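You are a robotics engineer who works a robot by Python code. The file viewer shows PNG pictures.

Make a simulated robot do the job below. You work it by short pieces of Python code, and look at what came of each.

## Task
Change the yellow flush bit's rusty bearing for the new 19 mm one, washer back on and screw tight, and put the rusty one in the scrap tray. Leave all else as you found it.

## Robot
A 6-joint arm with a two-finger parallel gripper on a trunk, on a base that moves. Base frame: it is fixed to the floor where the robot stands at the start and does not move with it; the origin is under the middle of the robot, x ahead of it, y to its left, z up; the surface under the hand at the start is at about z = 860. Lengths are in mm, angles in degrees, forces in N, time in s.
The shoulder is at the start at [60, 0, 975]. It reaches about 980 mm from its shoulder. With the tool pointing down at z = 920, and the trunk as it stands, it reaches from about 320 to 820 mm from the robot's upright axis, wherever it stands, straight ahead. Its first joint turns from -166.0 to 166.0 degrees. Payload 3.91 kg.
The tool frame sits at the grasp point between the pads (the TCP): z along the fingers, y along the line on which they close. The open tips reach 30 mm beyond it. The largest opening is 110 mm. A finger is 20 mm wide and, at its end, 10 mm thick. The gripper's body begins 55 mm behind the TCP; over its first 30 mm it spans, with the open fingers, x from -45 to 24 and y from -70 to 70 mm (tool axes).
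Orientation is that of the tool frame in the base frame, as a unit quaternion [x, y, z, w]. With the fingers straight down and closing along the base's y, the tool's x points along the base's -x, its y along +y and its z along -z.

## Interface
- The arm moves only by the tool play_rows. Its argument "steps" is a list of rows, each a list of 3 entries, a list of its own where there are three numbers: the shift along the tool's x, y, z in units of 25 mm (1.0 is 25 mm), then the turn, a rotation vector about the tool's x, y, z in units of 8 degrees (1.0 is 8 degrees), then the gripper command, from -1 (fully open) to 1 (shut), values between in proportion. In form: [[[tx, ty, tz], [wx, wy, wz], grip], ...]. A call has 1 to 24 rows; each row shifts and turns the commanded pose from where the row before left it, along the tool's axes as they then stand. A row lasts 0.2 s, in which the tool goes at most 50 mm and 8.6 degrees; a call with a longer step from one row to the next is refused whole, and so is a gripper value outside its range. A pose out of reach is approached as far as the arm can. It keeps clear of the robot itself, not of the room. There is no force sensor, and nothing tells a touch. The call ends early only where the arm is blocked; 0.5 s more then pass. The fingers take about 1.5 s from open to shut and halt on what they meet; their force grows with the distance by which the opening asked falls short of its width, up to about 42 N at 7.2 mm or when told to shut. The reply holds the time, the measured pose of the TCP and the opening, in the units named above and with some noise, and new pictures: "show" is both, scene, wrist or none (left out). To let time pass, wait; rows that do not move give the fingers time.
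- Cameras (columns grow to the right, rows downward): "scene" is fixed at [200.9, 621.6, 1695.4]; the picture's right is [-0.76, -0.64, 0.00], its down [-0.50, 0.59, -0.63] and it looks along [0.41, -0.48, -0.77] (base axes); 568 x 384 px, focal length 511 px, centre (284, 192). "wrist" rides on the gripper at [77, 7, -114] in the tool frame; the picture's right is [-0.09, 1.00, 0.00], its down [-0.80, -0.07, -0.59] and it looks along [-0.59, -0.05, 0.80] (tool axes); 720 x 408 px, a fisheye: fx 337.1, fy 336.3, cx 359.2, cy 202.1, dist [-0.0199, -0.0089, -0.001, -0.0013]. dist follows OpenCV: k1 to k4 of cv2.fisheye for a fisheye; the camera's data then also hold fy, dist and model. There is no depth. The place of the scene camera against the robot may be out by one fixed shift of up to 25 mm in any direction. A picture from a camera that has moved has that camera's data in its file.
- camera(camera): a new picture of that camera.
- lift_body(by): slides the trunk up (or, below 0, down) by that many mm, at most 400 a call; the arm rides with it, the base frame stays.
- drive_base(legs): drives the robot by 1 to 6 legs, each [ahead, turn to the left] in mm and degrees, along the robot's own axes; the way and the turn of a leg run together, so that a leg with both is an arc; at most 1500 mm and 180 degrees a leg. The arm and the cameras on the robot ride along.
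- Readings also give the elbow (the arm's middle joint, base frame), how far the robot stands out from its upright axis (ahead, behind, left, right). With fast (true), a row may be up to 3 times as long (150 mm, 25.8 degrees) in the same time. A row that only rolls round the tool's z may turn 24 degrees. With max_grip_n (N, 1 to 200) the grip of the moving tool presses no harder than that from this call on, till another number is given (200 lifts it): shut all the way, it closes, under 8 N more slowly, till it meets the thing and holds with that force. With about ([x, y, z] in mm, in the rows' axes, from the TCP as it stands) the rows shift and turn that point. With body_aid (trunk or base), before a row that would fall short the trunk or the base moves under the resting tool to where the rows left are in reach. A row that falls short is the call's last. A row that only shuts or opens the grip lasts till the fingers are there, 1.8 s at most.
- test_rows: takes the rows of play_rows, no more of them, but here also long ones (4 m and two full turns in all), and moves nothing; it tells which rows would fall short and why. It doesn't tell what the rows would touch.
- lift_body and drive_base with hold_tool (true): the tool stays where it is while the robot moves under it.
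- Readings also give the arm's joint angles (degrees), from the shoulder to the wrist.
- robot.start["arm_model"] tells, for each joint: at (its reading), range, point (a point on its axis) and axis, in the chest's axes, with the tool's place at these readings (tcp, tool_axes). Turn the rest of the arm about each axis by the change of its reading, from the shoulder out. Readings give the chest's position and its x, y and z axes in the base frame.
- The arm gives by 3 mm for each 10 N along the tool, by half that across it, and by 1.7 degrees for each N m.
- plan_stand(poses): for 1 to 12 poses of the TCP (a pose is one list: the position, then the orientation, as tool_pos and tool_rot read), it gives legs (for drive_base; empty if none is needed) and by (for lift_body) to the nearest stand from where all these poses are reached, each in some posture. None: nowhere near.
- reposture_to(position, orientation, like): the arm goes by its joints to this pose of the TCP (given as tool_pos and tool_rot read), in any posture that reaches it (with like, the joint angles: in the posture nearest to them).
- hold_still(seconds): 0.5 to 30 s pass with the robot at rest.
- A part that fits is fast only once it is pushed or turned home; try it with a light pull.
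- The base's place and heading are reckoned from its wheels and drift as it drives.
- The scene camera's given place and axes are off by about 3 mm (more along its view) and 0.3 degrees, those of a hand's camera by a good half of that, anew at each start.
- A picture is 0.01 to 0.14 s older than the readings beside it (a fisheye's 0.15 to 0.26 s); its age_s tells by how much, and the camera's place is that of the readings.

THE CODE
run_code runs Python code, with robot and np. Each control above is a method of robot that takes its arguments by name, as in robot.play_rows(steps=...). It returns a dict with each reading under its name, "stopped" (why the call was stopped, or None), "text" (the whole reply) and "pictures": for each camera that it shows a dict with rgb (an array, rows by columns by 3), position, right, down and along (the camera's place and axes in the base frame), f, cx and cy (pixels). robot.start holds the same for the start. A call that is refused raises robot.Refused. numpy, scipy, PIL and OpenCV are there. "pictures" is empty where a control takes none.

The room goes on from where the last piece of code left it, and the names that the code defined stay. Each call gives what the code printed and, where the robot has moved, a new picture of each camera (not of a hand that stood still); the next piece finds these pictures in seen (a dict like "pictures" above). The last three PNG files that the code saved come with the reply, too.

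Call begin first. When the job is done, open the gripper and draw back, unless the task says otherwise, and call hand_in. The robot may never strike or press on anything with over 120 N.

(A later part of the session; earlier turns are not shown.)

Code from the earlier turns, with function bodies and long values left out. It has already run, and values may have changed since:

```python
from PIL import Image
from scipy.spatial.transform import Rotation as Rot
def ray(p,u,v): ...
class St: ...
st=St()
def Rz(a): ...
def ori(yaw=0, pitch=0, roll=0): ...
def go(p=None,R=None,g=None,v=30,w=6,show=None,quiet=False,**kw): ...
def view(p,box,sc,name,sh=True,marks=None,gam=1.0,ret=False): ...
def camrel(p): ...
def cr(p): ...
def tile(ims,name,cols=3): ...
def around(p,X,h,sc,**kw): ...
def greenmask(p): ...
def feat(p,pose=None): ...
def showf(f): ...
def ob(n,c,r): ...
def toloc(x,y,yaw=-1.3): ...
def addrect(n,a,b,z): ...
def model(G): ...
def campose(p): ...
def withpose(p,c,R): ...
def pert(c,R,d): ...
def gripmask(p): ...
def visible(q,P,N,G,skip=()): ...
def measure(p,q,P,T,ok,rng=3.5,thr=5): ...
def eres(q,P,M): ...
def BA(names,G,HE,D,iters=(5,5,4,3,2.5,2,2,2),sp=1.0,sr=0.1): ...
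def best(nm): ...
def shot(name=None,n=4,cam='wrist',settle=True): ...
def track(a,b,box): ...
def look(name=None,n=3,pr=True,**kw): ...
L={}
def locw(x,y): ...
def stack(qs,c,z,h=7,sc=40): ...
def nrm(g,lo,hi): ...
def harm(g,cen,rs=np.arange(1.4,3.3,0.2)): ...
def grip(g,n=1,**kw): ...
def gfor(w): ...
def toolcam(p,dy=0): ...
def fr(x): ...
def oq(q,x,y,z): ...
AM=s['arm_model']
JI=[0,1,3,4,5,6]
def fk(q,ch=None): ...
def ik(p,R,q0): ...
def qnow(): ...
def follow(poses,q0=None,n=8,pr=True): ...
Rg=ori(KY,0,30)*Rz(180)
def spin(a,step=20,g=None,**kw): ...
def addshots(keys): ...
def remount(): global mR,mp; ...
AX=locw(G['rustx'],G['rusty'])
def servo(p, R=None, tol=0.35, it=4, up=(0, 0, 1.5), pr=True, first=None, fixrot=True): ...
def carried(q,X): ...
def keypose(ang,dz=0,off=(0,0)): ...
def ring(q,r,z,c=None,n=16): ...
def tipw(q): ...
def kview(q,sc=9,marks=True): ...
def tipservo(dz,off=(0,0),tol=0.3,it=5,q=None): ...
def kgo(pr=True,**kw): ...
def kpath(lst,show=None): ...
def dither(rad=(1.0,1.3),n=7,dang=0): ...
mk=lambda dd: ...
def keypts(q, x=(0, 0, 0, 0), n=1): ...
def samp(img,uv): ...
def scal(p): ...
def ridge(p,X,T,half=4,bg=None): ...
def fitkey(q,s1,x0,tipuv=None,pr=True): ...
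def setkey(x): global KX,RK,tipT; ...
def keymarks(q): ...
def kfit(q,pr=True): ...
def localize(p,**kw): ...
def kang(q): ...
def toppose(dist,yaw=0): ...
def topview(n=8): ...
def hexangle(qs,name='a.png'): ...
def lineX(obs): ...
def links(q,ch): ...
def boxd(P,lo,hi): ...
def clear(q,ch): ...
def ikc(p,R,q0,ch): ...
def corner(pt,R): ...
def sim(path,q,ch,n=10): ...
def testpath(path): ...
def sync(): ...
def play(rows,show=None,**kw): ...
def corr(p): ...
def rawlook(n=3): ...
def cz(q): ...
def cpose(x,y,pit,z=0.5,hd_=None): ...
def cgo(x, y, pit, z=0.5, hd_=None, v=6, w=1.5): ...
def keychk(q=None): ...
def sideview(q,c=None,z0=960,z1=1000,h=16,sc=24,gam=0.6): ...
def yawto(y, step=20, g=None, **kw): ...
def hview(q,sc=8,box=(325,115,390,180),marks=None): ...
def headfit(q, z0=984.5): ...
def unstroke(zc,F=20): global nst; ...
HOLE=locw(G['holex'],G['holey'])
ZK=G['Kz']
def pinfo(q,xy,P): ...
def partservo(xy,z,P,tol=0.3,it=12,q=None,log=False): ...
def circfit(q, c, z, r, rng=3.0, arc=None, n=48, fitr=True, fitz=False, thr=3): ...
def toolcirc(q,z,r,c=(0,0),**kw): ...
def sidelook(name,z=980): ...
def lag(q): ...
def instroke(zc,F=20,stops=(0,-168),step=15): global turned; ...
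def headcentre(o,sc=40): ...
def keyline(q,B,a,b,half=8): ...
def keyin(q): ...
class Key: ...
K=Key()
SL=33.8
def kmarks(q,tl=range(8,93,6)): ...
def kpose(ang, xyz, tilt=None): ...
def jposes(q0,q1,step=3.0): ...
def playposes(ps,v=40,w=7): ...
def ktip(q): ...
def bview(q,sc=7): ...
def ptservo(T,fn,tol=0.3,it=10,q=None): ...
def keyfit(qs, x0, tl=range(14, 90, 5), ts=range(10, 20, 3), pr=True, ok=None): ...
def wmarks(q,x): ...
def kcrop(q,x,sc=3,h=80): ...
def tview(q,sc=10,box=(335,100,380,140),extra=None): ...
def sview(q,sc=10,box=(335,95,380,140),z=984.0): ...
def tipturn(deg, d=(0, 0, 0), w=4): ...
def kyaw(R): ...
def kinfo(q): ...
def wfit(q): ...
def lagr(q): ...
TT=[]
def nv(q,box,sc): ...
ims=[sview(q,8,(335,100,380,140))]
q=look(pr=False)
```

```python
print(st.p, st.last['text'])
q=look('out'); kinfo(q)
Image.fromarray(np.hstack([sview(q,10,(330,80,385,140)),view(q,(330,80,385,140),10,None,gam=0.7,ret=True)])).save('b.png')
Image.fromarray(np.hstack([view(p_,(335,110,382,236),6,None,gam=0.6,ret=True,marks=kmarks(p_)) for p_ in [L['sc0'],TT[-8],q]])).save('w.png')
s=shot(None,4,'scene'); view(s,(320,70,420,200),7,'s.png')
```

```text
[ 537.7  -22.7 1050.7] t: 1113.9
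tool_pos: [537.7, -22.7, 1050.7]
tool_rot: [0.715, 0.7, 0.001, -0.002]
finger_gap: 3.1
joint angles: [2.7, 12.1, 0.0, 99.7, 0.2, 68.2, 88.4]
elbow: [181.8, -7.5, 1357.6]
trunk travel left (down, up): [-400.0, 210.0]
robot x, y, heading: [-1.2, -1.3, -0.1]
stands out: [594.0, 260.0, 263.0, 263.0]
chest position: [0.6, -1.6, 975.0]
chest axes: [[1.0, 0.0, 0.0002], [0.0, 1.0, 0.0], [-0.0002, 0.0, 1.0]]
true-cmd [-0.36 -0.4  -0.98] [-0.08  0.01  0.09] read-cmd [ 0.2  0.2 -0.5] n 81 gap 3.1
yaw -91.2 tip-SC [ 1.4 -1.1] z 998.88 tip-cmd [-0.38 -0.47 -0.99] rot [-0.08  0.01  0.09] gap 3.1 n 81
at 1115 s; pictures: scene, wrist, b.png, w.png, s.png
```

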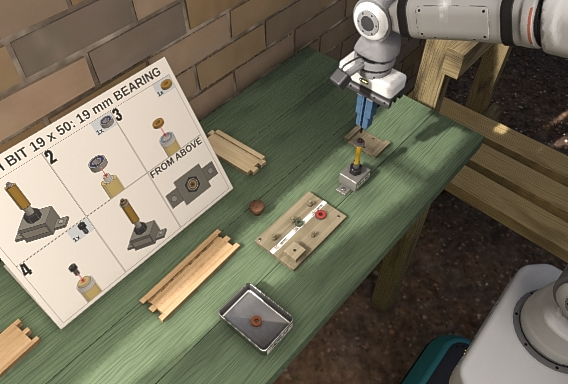

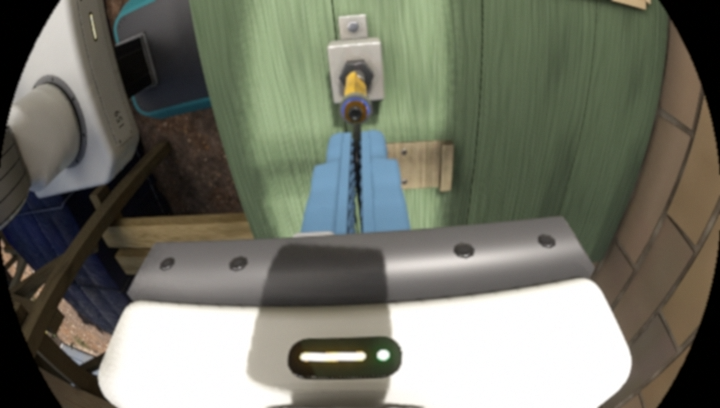

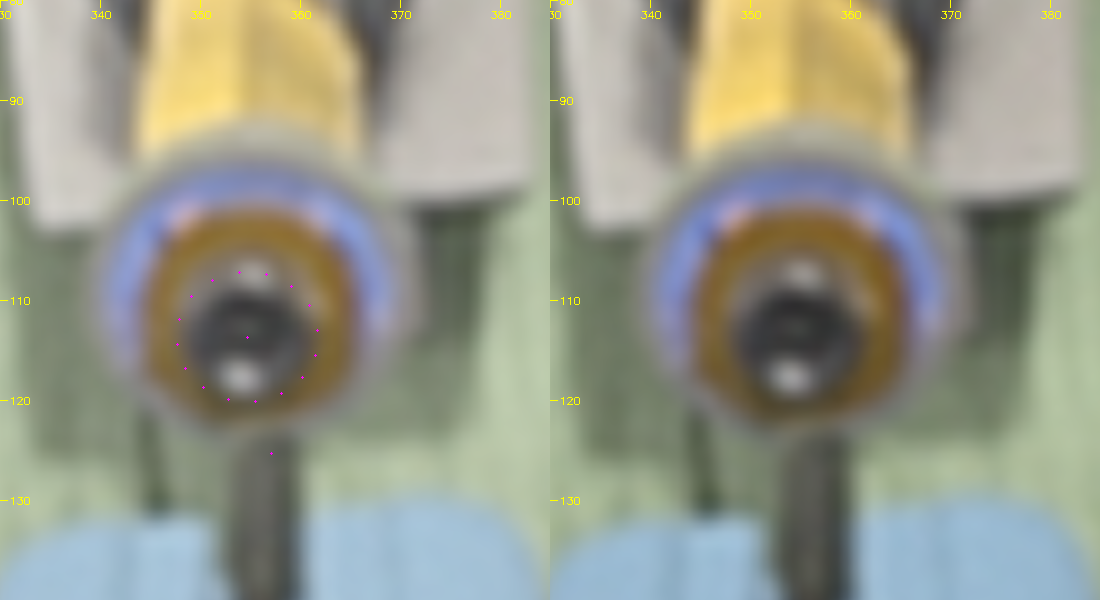

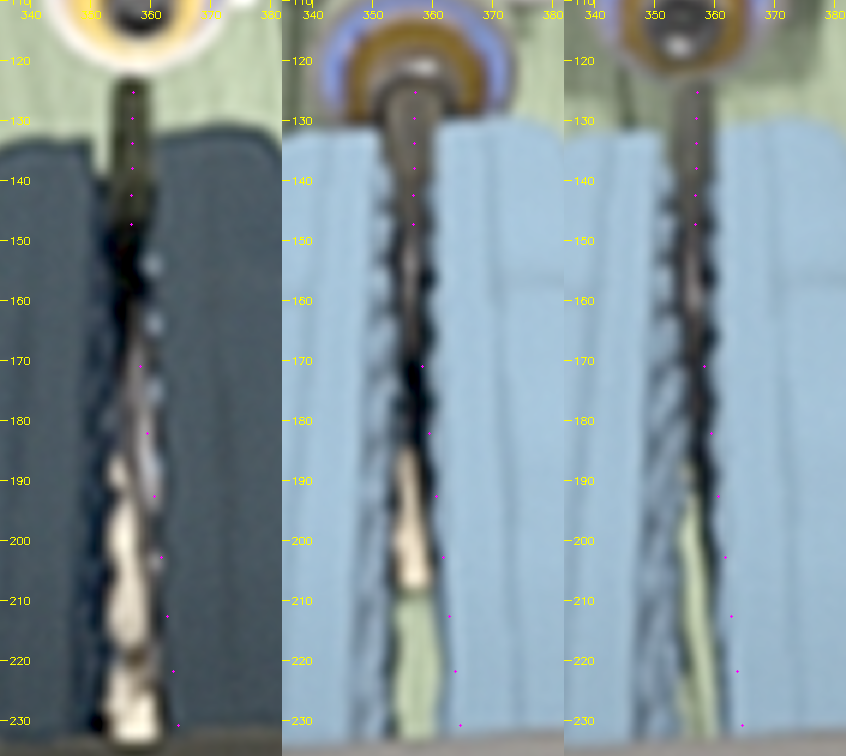

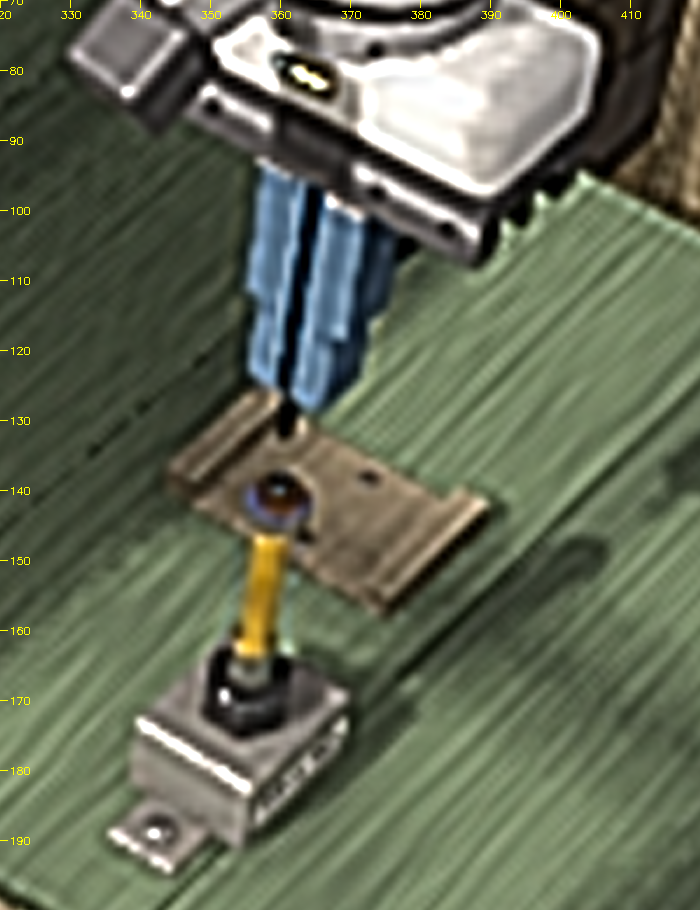

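```python
go([st.p[0],st.p[1],1068],ori(-91),v=8,quiet=True)
yawto(-45,step=8)
p_,R_=kpose(135,[HOLE[0]+5,HOLE[1]+5,ZK+12]); print(p_,kyaw(R_))
go([p_[0],p_[1],1068],R_,v=15,quiet=True); go(p_,R_,v=12,quiet=True); q=look('b0'); print(ktip(q))
Image.fromarray(np.hstack([tview(q,12,(335,95,380,140)),view(q,(335,110,382,236),6,None,gam=0.6,ret=True,marks=kmarks(q))[:540]])).save('b.png')
s=shot(None,4,'scene'); 
view(s,(250,180,350,280),8,'s.png')
```

```text
[520.73 215.5  944.9 ] -45.0
true-cmd [ 0.18 -0.47 -1.9 ] [-0.15 -0.08  0.19] read-cmd [ 0.17  0.5  -2.4 ] n 96 gap 3.1
[517.83 218.04 892.13]
at 1125 s; pictures: scene, wrist, b.png, s.png
```

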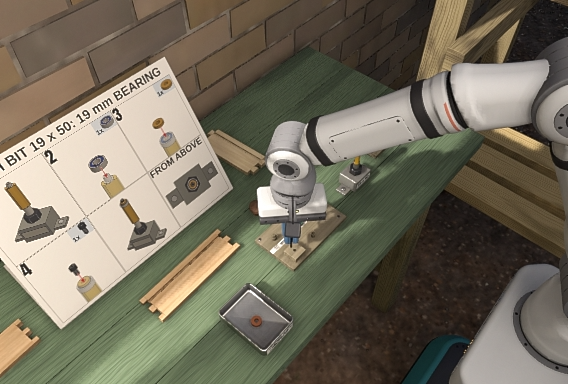

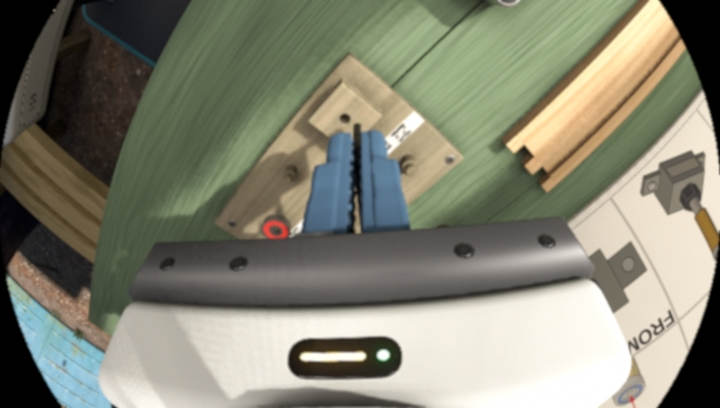

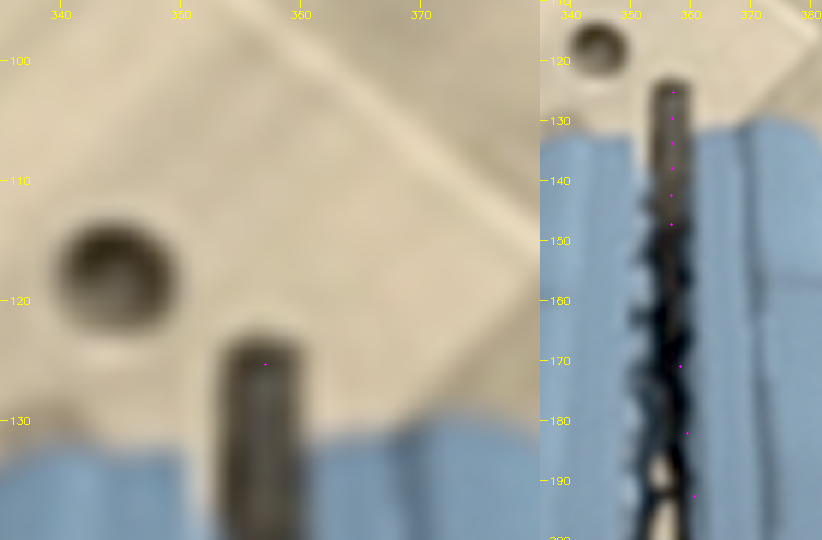

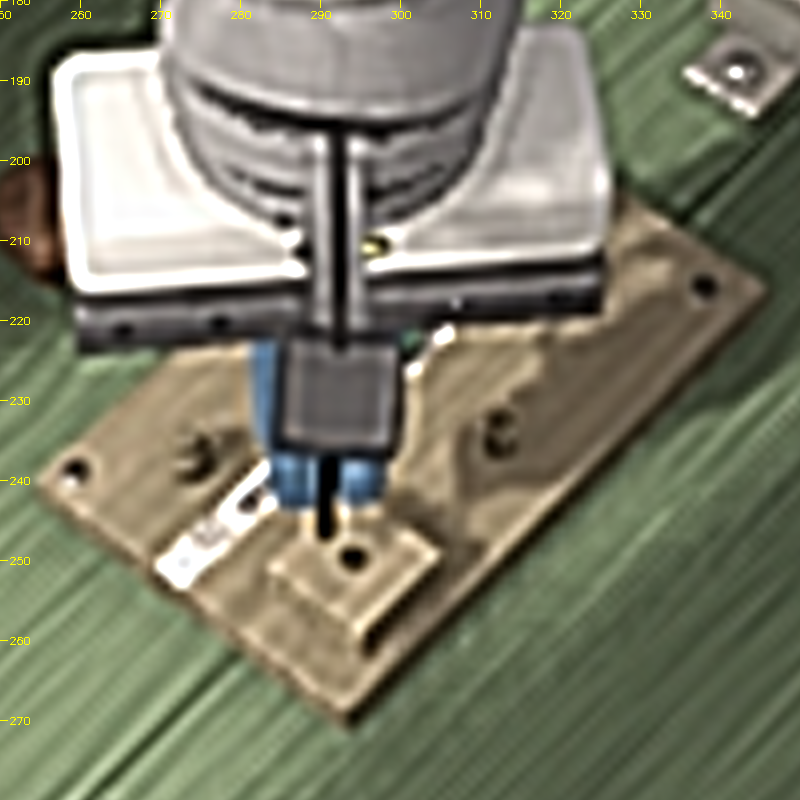

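```python
go(st.p+[0,0,ZK+4-ktip(q)[2]],v=3,quiet=True); q=look('tc1'); print(ktip(q)-[0,0,ZK]); 
for i in range(6):
    go(st.p+[0,0,-1.2],v=2,quiet=True); q=look('tc%d'%(i+2)); print(ktip(q)-[0,0,ZK])
    if (q['TP']-q['cp'])[2]-(L['tc1']['TP']-L['tc1']['cp'])[2]>1.6: break
qtouch=q
go(st.p+[0,0,6],v=4,quiet=True)
def gpose(Bw,Rk,dist=25,zt=26.5):
    # original chirality: short arm in tool = (0,-.866,.5)
    a=Rk.apply([1,0,0]); b=Rk.apply([0,0,-1])
    bt=np.array([0,-np.sqrt(.75),.5]); at=np.array([1.,0,0])
    R=Rot.from_matrix(np.array([a,b,np.cross(a,b)]).T@np.array([at,bt,np.cross(at,bt)]))
    return Bw-R.apply([dist,0,zt]),R
for ang in (120,135,150,158):
  for pit in (0,-9):
    Rk_=Rot.from_euler('ZYX',[ang,pit,0],degrees=True); Bw_=np.array([HOLE[0],HOLE[1],ZK])+Rk_.apply([-1 if pit else 0,0,21.5])
    P_,R_=gpose(Bw_,Rk_); qq,e=ik(P_,R_,np.array([-6,17,135,100,51,-58.]))
    print(ang,pit,P_.round(0),R_.apply([0,0,1]).round(2),qq.round(0),round(e,2),[ (P_+R_.apply(c)).round(0).tolist() for c in [(-45,-70,-55),(24,-70,-55)]])
print(Rg.as_matrix().round(2)); 
for j6 in (160,-200): print(ik(np.array([592,-157,896.]),Rg,np.array([14,25,95,0,60,j6])))
print([AM['range'][j] for j in JI])
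```

```text
true-cmd [-0.47  0.24 -2.2 ] [-0.13 -0.1   0.24] read-cmd [-0.83  0.5  -1.62] n 84 gap 3.1
[517.19 218.76   3.71]
true-cmd [-0.37  0.3  -2.55] [-0.18 -0.16  0.14] read-cmd [-1.13 -0.1  -2.62] n 84 gap 3.1
[517.35 218.78   2.15]
true-cmd [-0.19  0.29 -2.39] [-0.13 -0.04  0.22] read-cmd [-0.73  1.6  -2.72] n 81 gap 3.1
[517.43 218.81   1.12]
true-cmd [-0.86 -0.35 -1.35] [-0.08 -0.08  0.2 ] read-cmd [-0.13  0.3   0.08] n 82 gap 3.1
[516.79 218.22   0.96]
true-cmd [-0.77 -0.35 -1.74] [-0.14 -0.15  0.18] read-cmd [-0.73  0.2  -0.72] n 78 gap 3.1
[516.94 218.17  -0.63]
true-cmd [-0.62 -0.3  -1.28] [-0.12 -0.1   0.16] read-cmd [-2.13 -0.8  -1.22] n 78 gap 3.1
[517.05 218.24  -1.37]
true-cmd [-0.63 -0.29 -0.08] [-0.09 -0.13  0.17] read-cmd [-2.13 -0.8  -0.02] n 78 gap 3.1
[517.07 218.27  -1.38]
120 0 [505. 181. 917.] [ 0.75  0.43 -0.5 ] [-17.  15. 144. 163.  40. -83.] 0.0 [[456.0, 100.0, 884.0], [422.0, 160.0, 884.0]]
120 -9 [508. 175. 912.] [ 0.71  0.5  -0.49] [-13.  17. 143. 151.  42. -69.] 0.0 [[456.0, 100.0, 873.0], [422.0, 159.0, 883.0]]
135 0 [514. 180. 917.] [ 0.61  0.61 -0.5 ] [ -9.  18. 140. 132.  43. -71.] 0.0 [[487.0, 89.0, 884.0], [439.0, 138.0, 884.0]]
135 -9 [518. 175. 912.] [ 0.56  0.67 -0.49] [ -6.  20. 138. 123.  46. -58.] 0.0 [[488.0, 89.0, 873.0], [440.0, 137.0, 883.0]]
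150 0 [523. 181. 917.] [ 0.43  0.75 -0.5 ] [ -4.  21. 133. 107.  48. -61.] 0.0 [[520.0, 87.0, 884.0], [461.0, 122.0, 884.0]]
150 -9 [528. 178. 912.] [ 0.37  0.79 -0.49] [ -2.  24. 130. 100.  52. -49.] 0.0 [[521.0, 87.0, 873.0], [462.0, 121.0, 883.0]]
158 0 [527. 183. 917.] [ 0.32  0.8  -0.5 ] [ -3.  24. 128.  96.  52. -57.] 0.0 [[538.0, 90.0, 884.0], [474.0, 115.0, 884.0]]
158 -9 [533. 181. 912.] [ 0.25  0.83 -0.49] [ -1.  26. 125.  90.  56. -46.] 0.0 [[538.0, 89.0, 873.0], [475.0, 115.0, 883.0]]
[[ 1.    0.06 -0.03]
 [ 0.06 -0.86  0.5 ]
 [ 0.   -0.5  -0.87]]
(array([ 25.67,  38.7 ,  88.07,  27.4 ,  71.21, 137.51]), np.float64(2.2737367544323206e-13))
(array([  25.67,   38.7 ,   88.07,   27.4 ,   71.21, -222.49]), np.float64(2.2737367544323206e-13))
[[-164.0, 164.0], [-84.0, 118.0], [2.0, 147.0], [-164.0, 164.0], [-115.0, 115.0], [-172.0, 172.0]]
at 1133 s; pictures: scene, wrist
```

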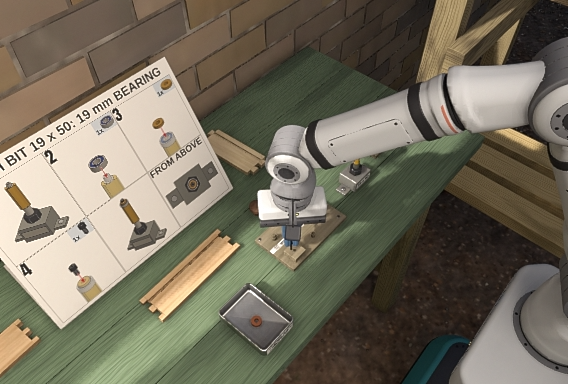

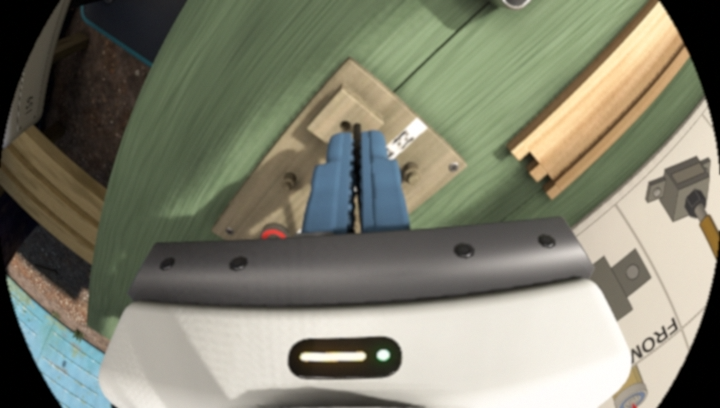

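```python
q=L['b0']; o,d=ray(q,356.8,125.7); o=q['TR'].inv().apply(o-q['TP']); d=q['TR'].inv().apply(d); tp=o+d*(49.6-o[2])/d[2]; print(tp)
K.B=tp-SL*K.b
q=ptservo([HOLE[0],HOLE[1],ZK+2.5],ktip,tol=0.35); z0=(q['TP']-q['cp'])[2]
ims=[tview(q,8,(335,100,380,140),ring(q,2.8,ZK,HOLE,12))]
for i in range(7):
    dep=ZK-ktip(q)[2]
    if dep>10.3: break
    go(st.p+[0,0,-min(2.2,max(1.1,11.3-dep))],v=2.5,quiet=True); q=look(pr=False); print((ktip(q)-[HOLE[0],HOLE[1],ZK]).round(2),(q['TP']-q['cp']).round(2),q['nM']); ims.append(tview(q,8,(335,100,380,140),ring(q,2.8,ZK,HOLE,12)))
    if (q['TP']-q['cp'])[2]-z0>2.0: print('push back'); break
Image.fromarray(np.vstack([np.hstack((ims+[ims[0]*0]*8)[i:i+4]) for i in (0,4)])).save('b.png')
```

```text
[ 4.77 -0.11 49.6 ]
pt err [ 0.23 -0.16  0.4 ] its 1 gap 3.1 n 87
[ 0.39 -0.    0.69] [-0.05 -0.1  -1.75] 84
[-0.28 -0.33 -1.69] [-0.77 -0.36 -1.93] 83
[ 0.01 -0.05 -3.45] [-0.5  -0.09 -1.48] 80
[ 0.14 -0.04 -5.89] [-0.32 -0.12 -1.73] 79
[ 0.39  0.09 -7.75] [-0.09 -0.04 -1.39] 77
[  0.52   0.04 -10.57] [ 0.04 -0.07 -2.01] 74
at 1140 s; pictures: scene, wrist, b.png
```

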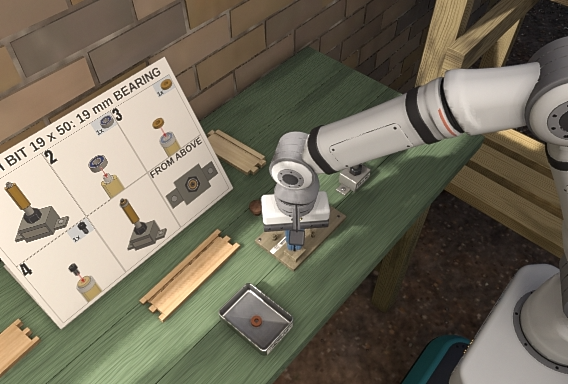

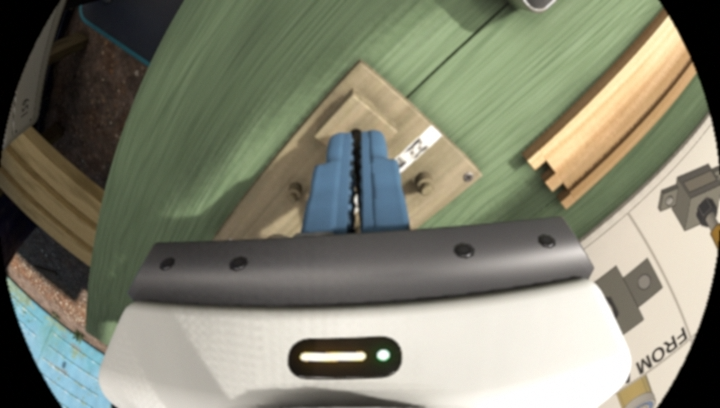

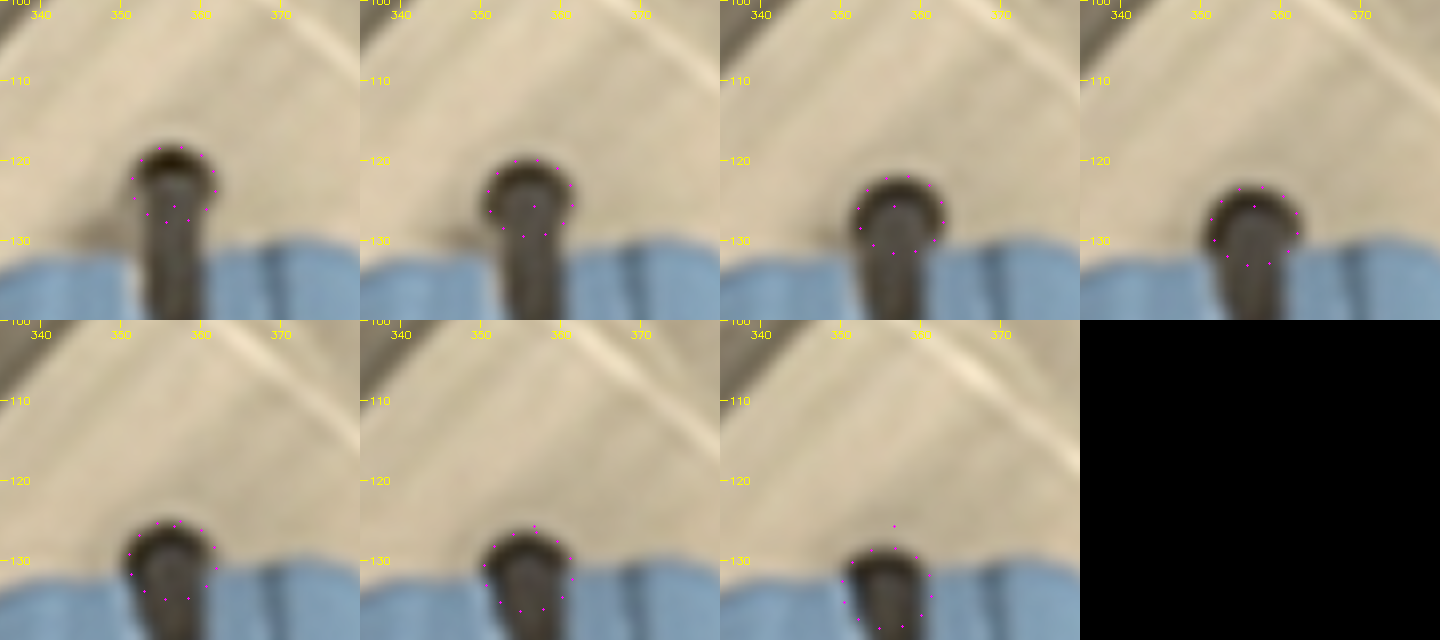

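```python
go(st.p+[0,0,-1.2],v=2,quiet=True); q=look(); print(ktip(q)-[0,0,ZK])
grip(gfor(7)); robot.hold_still(seconds=0.8); q=look('r7')
grip(gfor(22)); robot.hold_still(seconds=0.6); q=look('r22')
go(st.p+[0,0,25],v=8,quiet=True); q=look('m1')
R0=Rz(135)*Rot.from_euler('y',-9,degrees=True)
x0=np.r_[np.array([HOLE[0],HOLE[1],ZK])+R0.apply([-1,0,21.5]),R0.as_rotvec(degrees=True)]
Image.fromarray(np.hstack([view(L[n],(315,90,400,240),5,None,gam=0.7,ret=True,marks=wmarks(L[n],x0)) for n in ('r7','r22','m1')])).save('b.png')
```

```text
true-cmd [ 0.11 -0.09 -2.08] [-0.17 -0.05  0.18] read-cmd [ 0.04  1.3  -1.2 ] n 74 gap 3.1
[513.16 213.65 -11.84]
true-cmd [ 0.24 -0.03 -2.36] [-0.17 -0.05  0.19] read-cmd [ 0.14  1.3  -1.4 ] n 73 gap 6.4
true-cmd [ 0.37 -0.02 -1.72] [-0.18 -0.04  0.19] read-cmd [-0.16  0.9  -1.4 ] n 84 gap 22.5
true-cmd [-0.29  0.66 -0.45] [-0.16 -0.04  0.22] read-cmd [0.44 1.1  0.3 ] n 102 gap 22.5
at 1147 s; pictures: scene, wrist, b.png
```

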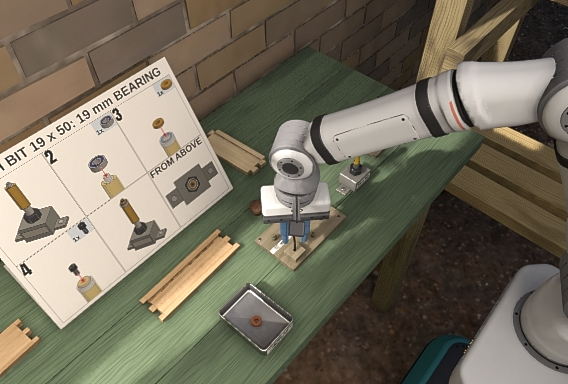

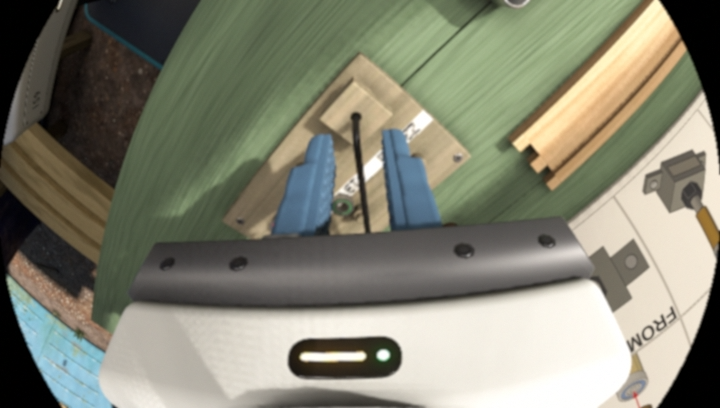

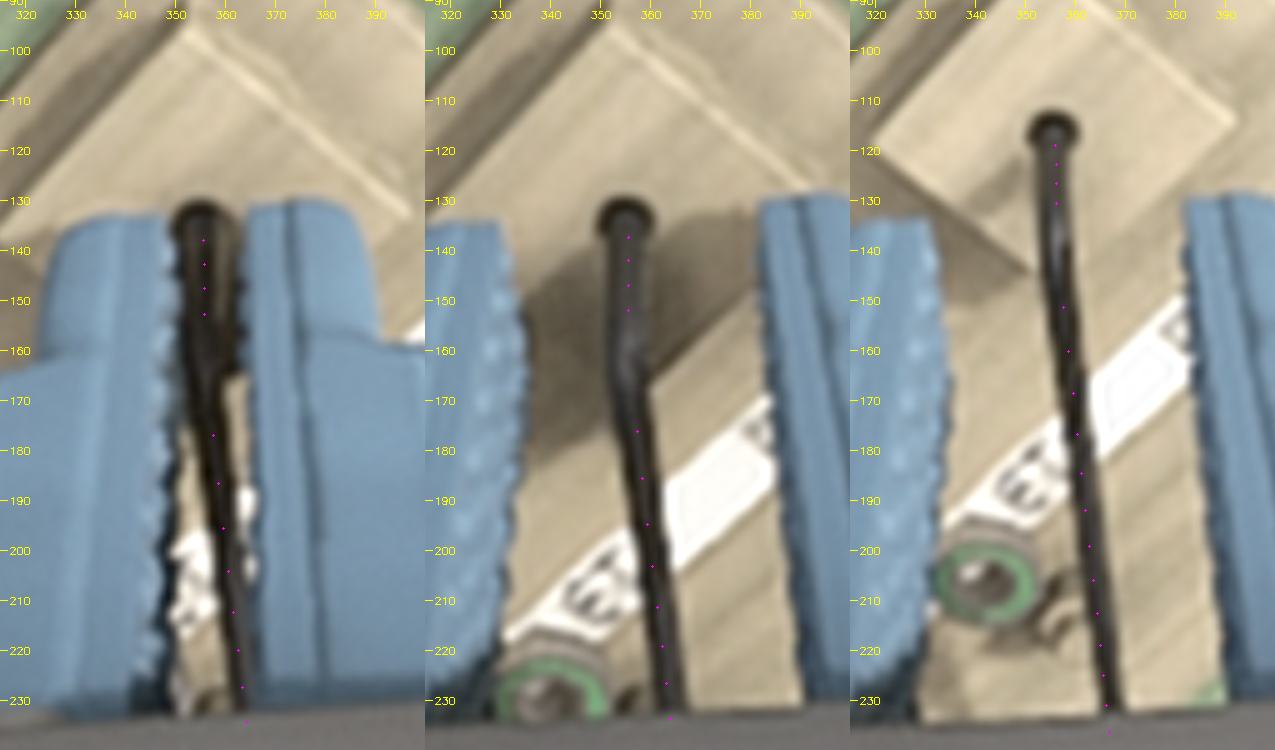

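```python
go([490,195,1030],v=25,quiet=True); q=look('m2')
Rk_=Rot.from_euler('ZYX',[135,-8,0],degrees=True); Bw_=np.array([HOLE[0],HOLE[1],ZK])+Rk_.apply([-1,0,21.5])
P_,R_=gpose(Bw_,Rk_); zt=R_.apply([0,0,1]); Ph=P_-35*zt+[0,0,85]
qh,e=ik(Ph,R_,np.array([-6,17,135,100,51,-58.])); print(Ph,qh,e)
qs0=qnow(); print(qs0)
def clear(ps):
    pts=np.array([(x,y,z) for x in (-45,24) for y in (-70,70) for z in (-55,-85,-130)]+[(0,0,31),(77,7,-114),(100,7,-114),(0,0,-200),(0,0,-260)],float)
    for p,R in ps[::max(1,len(ps)//10)]+[ps[-1]]:
        X=p+R.apply(pts); dz=np.maximum(X[:,2]-985,0); d=np.sqrt(((X[:,:2]-AX)**2).sum(1)+dz**2)
        print(p.round(0),'minz',X[:,2].min().round(0),'to bit',d.min().round(0))
qu,e=ik(np.array([490,195,1030.]),ori(20),qs0); print(qu)
clear(jposes(qu,qh))
follow([(P_-35*zt,R_),(P_,R_)],q0=qh); clear([(P_-35*zt,R_),(P_,R_)])
```

```text
true-cmd [1.59 0.47 0.64] [-0.2  -0.06  0.17] read-cmd [1.4 0.5 1. ] n 133 gap 22.5
[ 498.27  152.65 1015.17] [ -3.02   2.57 137.06 102.01  40.18 -33.96] 2.2737367544323206e-13
[-24.5  12.4 102.6  -0.2  65.   69.4]
[-24.36  12.32 102.97   0.    64.7    4.36]
[ 485.  198. 1027.] minz 996.0 to bit 174.0
[ 473.  206. 1019.] minz 988.0 to bit 172.0
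[ 464.  214. 1014.] minz 985.0 to bit 171.0
[ 459.  221. 1013.] minz 984.0 to bit 166.0
[ 457.  225. 1013.] minz 986.0 to bit 159.0
[ 458.  228. 1015.] minz 990.0 to bit 146.0
[ 462.  226. 1017.] minz 994.0 to bit 135.0
[ 468.  221. 1019.] minz 998.0 to bit 125.0
[ 476.  212. 1021.] minz 998.0 to bit 118.0
[ 484.  199. 1021.] minz 992.0 to bit 113.0
[ 491.  182. 1020.] minz 986.0 to bit 111.0
[ 497.  160. 1017.] minz 979.0 to bit 107.0
[ 498.  153. 1015.] minz 976.0 to bit 106.0
[498. 153. 930.] [ -3.  15. 141. 118.  46. -56.] min|j5| 40.0 maxstep 3.0 e 0.0
[518. 176. 913.] [ -7.  19. 138. 124.  45. -59.] min|j5| 45.0 maxstep 1.0 e 0.0
[498. 153. 930.] minz 891.0 to bit 106.0
[518. 176. 913.] minz 874.0 to bit 107.0
[518. 176. 913.] minz 874.0 to bit 107.0
at 1149 s; pictures: scene, wrist
```

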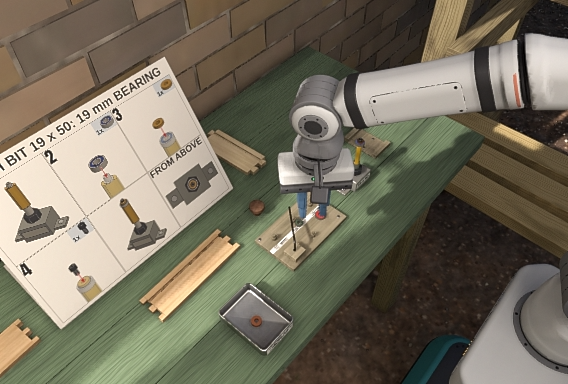

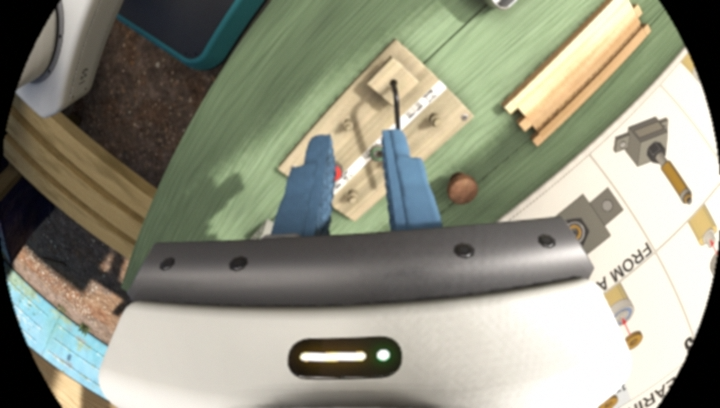

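```python
go([490,195,1030],ori(20),quiet=True); q=look('m3')
playposes(jposes(qu,qh)); q=look('m4'); print(qnow())
go(P_-35*zt+[0,0,30],R_,v=15,quiet=True); q=look('m5')
go(P_-35*zt-(q['TP']-q['cp']),R_,v=10,quiet=True); q=look('m6'); print(qnow())
Image.fromarray(np.vstack([np.hstack([kcrop(L[n],x0) for n in ns]) for ns in (['m1','m2','m3'],['m4','m5','m6'])])).save('b.png')
```

```text
true-cmd [-0.35  0.11 -0.19] [-0.11 -0.    0.03] read-cmd [-0.1  0.8 -0.7] n 248 gap 22.5
t 1159.7 pos [496.8, 153.0, 1013.5] err [-1.47  0.35 -1.67] rerr [-0.03 -0.1   0.18] gap 22.5 q [-3.0, 2.5, 0.0, 137.4, 102.3, 40.4, -34.6]
true-cmd [-1.43 -1.34 -2.91] [-0.09 -0.12  0.16] read-cmd [-1.47  0.55 -1.97] n 137 gap 22.5
[ -3.    2.5 137.4 102.3  40.4 -34.6]
true-cmd [-1.9  -1.88 -3.34] [-0.01 -0.07  0.23] read-cmd [-0.77 -0.35 -3.37] n 95 gap 22.5
true-cmd [-1.29 -0.77 -3.46] [-0.   -0.16  0.3 ] read-cmd [-0.57  0.28 -2.62] n 99 gap 22.5
[ -3.4  14.3 141.  118.3  45.6 -55.9]
at 1163 s; pictures: scene, wrist, b.png
```

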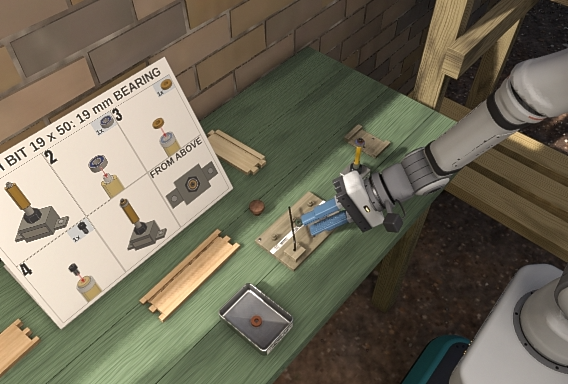

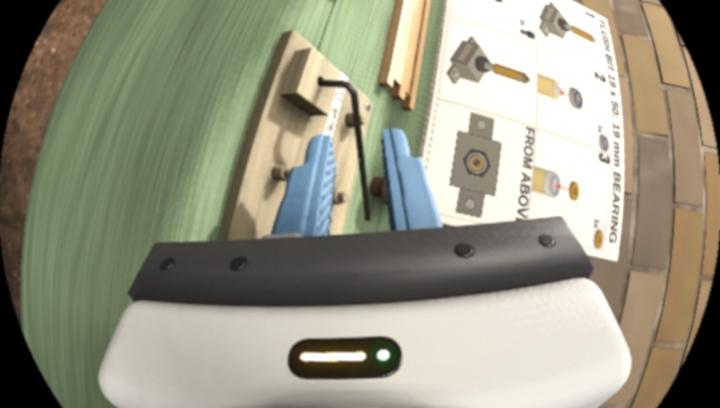

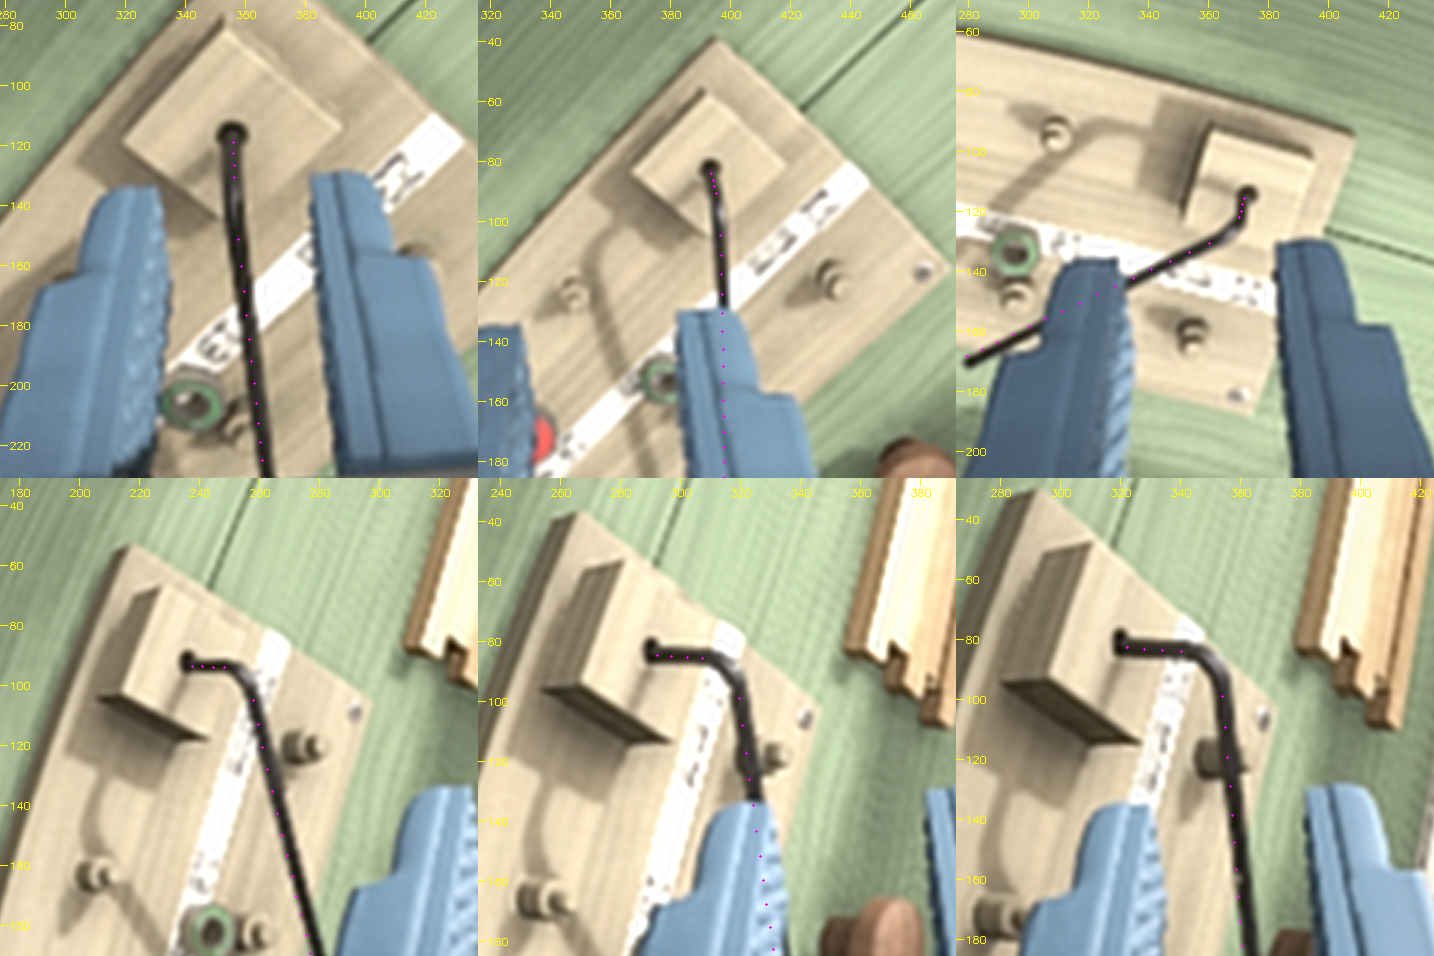

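```python
def okf(q,uv): return ~((uv[:,1]>120)&(((uv[:,0]>265)&(uv[:,0]<343))|((uv[:,0]>374)&(uv[:,0]<445))))
xk=keyfit([L[n] for n in ['r22','m1','m2','m3','m4','m5','m6']],x0,ts=range(9,17,2),ok=okf)
Rk=Rot.from_rotvec(xk[3:],degrees=True); print(Rk.as_euler('ZYX',degrees=True), 'tip',xk[:3]+Rk.apply([0,0,-SL]))
P_,R_=gpose(xk[:3],Rk,dist=27,zt=26.5); zt=R_.apply([0,0,1]); print(P_,zt,[(P_+R_.apply(c)).round(0).tolist() for c in [(-45,-70,-55),(24,-70,-55),(-10,-21,31),(10,-21,31)]])
go(P_-14*zt-(q['TP']-q['cp']),(R_*q['TR'].inv())*st.R,v=6,quiet=True); q=look('m7')
print(q['TR'].inv().apply(xk[:3]-q['TP']),(q['TR'].inv()*Rk).apply([[1,0,0],[0,0,-1]]))
view(q,(280,60,440,240),5,'b.png',gam=0.7,marks=wmarks(q,xk))
s=shot(None,4,'scene'); view(s,(270,160,410,270),7,'s.png')
```

```text
fit [514.95 210.86 903.07   9.31  -2.29 135.67] rms 0.12015974854349115 68
[135.84  -7.42   1.08] tip [511.38 213.44 869.56]
[519.61 174.7  913.15] [ 0.55  0.66 -0.51] [[491.0, 87.0, 876.0], [442.0, 134.0, 885.0], [535.0, 182.0, 878.0], [520.0, 196.0, 881.0]]
true-cmd [-0.95  0.42 -2.58] [-0.05  0.01 -0.01] read-cmd [-0.62  1.18 -0.58] n 94 gap 22.5
[26.46 -1.28 39.87] [[ 1.   -0.   -0.  ]
 [-0.   -0.87  0.5 ]]
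at 1166 s; pictures: scene, wrist, b.png, s.png
```

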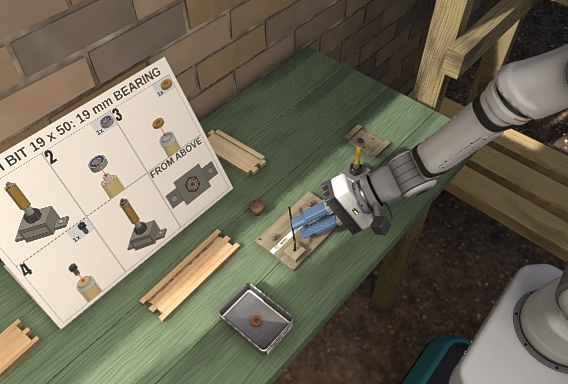

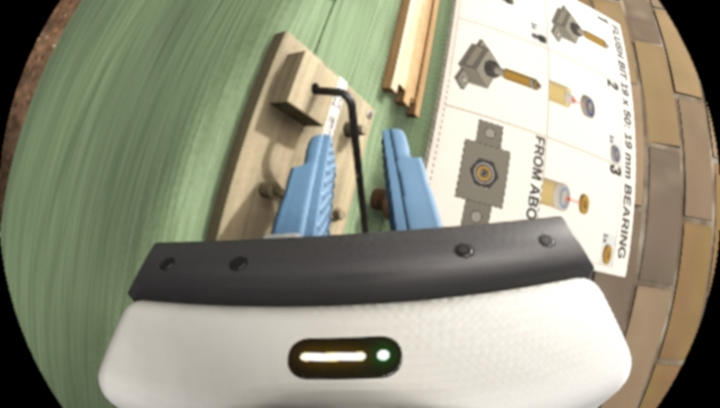

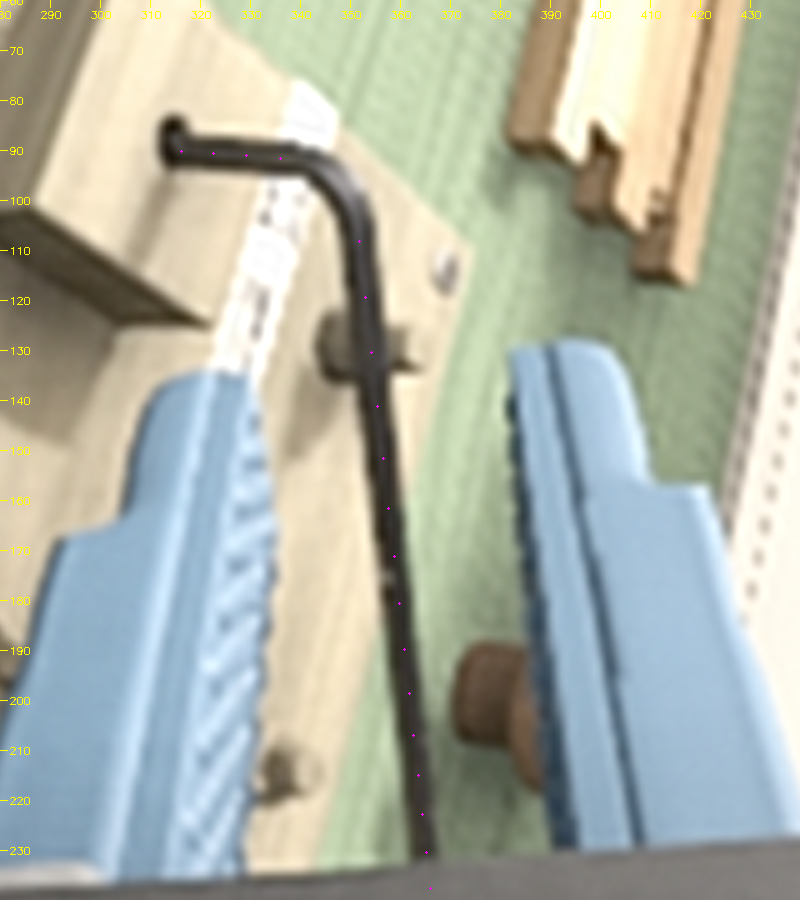

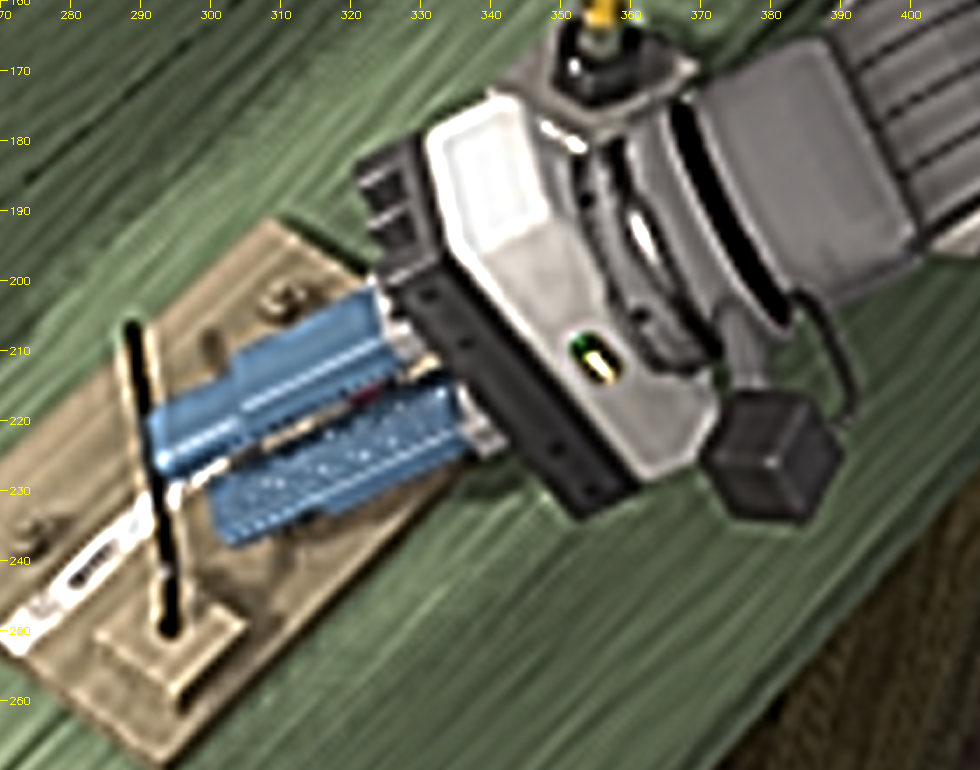

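```python
grip(gfor(13),max_grip_n=15)
go(st.p+(P_-q['TP']),v=4,quiet=True); q=look('m8'); e=q['TR'].inv().apply(xk[:3]-q['TP']); print(e)
if abs(e[1])>0.6 or abs(e[2]-26.5)>0.6:
    q=servo(P_,tol=0.5,first=q,up=-zt*1.5,it=5); print(q['TR'].inv().apply(xk[:3]-q['TP']))
L['m9']=q
view(q,(280,60,440,240),5,'b.png',gam=0.7,marks=wmarks(q,xk))
```

```text
true-cmd [-0.29 -0.86 -1.85] [-0.12  0.04  0.04] read-cmd [-0.06  0.12 -1.13] n 87 gap 13.3
[28.36 -0.55 27.25]
servo err [ 0.22 -0.26  0.14] rot None its 2 n 75 gap 13.3
[27.46 -0.14 26.48]
at 1170 s; pictures: scene, wrist, b.png
```

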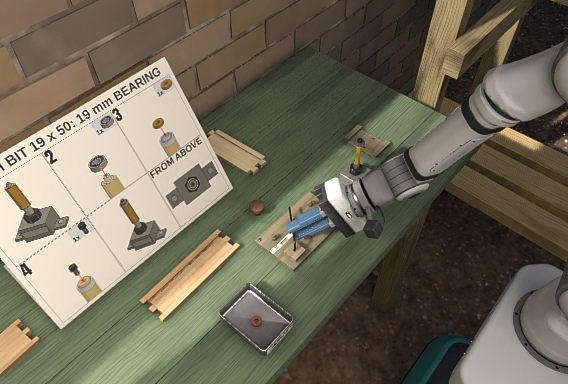

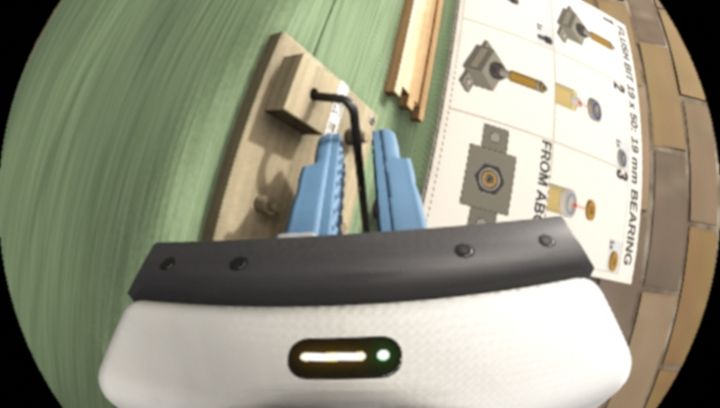

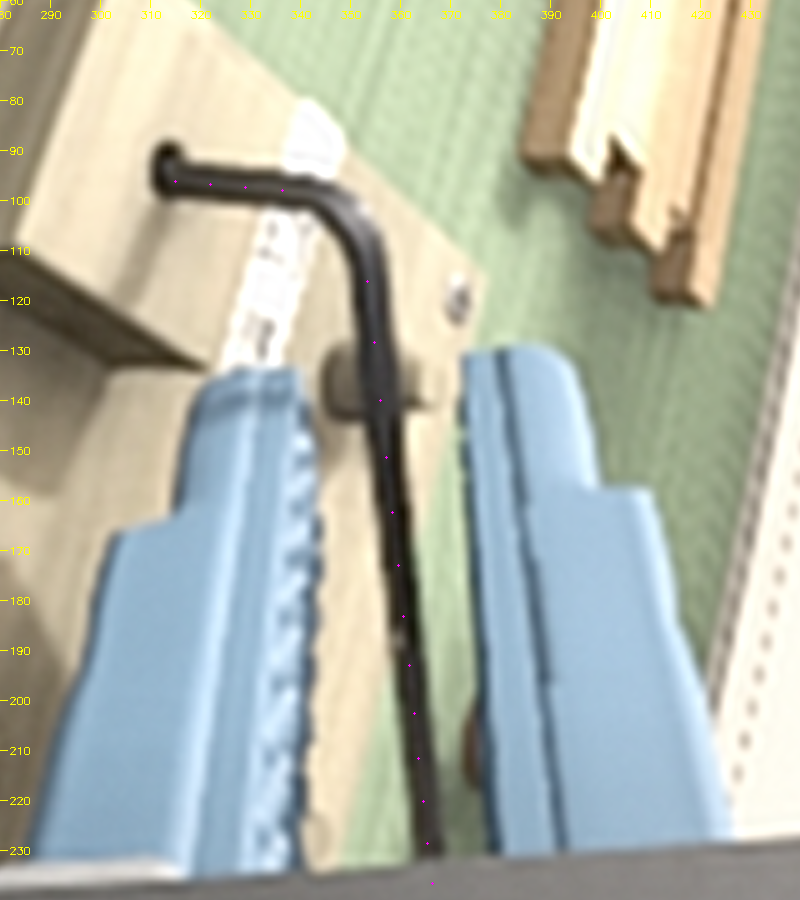

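```python
grip(1,max_grip_n=15); robot.hold_still(seconds=0.8); q=look('g0')
K.B=q['TR'].inv().apply(xk[:3]-q['TP']); K.B[1]=0; K.a=np.array([1.,0,0]); K.b=np.array([0,-np.sqrt(.75),.5]); print(K.B)
def gview(q): return view(q,(290,75,390,175),4,None,gam=0.7,ret=True,marks=kmarks(q))
ims=[gview(q)]; z0=(q['TP']-q['cp'])[2]; bw=Rk.apply([0,0,-1])
for d in (3,4,5,8):
    go(st.p-d*bw,v=2.5,quiet=True); q=look(); ims.append(gview(q)); print(ktip(q))
    if (q['TP']-q['cp'])[2]-z0<-2.3 or q['gap']<3: print('binds'); break
L['g1']=q
Image.fromarray(np.vstack([np.hstack((ims+[ims[0]*0]*6)[i:i+3]) for i in (0,3)])).save('b.png')
```

```text
true-cmd [-0.03 -0.49 -2.84] [-0.05 -0.11  0.04] read-cmd [ 0.82  0.82 -0.87] n 80 gap 3.7
[27.71  0.   26.28]
true-cmd [-0.04 -0.57 -2.71] [-0.08  0.09  0.04] read-cmd [-0.7   0.75 -1.14] n 88 gap 3.7
[511.6  213.15 872.83]
true-cmd [-0.49 -0.41 -1.83] [-0.    0.06  0.06] read-cmd [ 0.78  0.86 -0.41] n 91 gap 3.7
[511.57 213.06 877.72]
true-cmd [ 0.45  0.12 -1.83] [-0.06  0.07  0.06] read-cmd [ 0.75  1.54 -1.06] n 96 gap 3.7
[513.04 213.17 882.64]
true-cmd [-1.07  0.08 -3.05] [0.01 0.04 0.03] read-cmd [-0.09  0.85 -2.29] n 96 gap 3.7
[512.41 212.57 889.39]
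at 1178 s; pictures: scene, wrist, b.png
```

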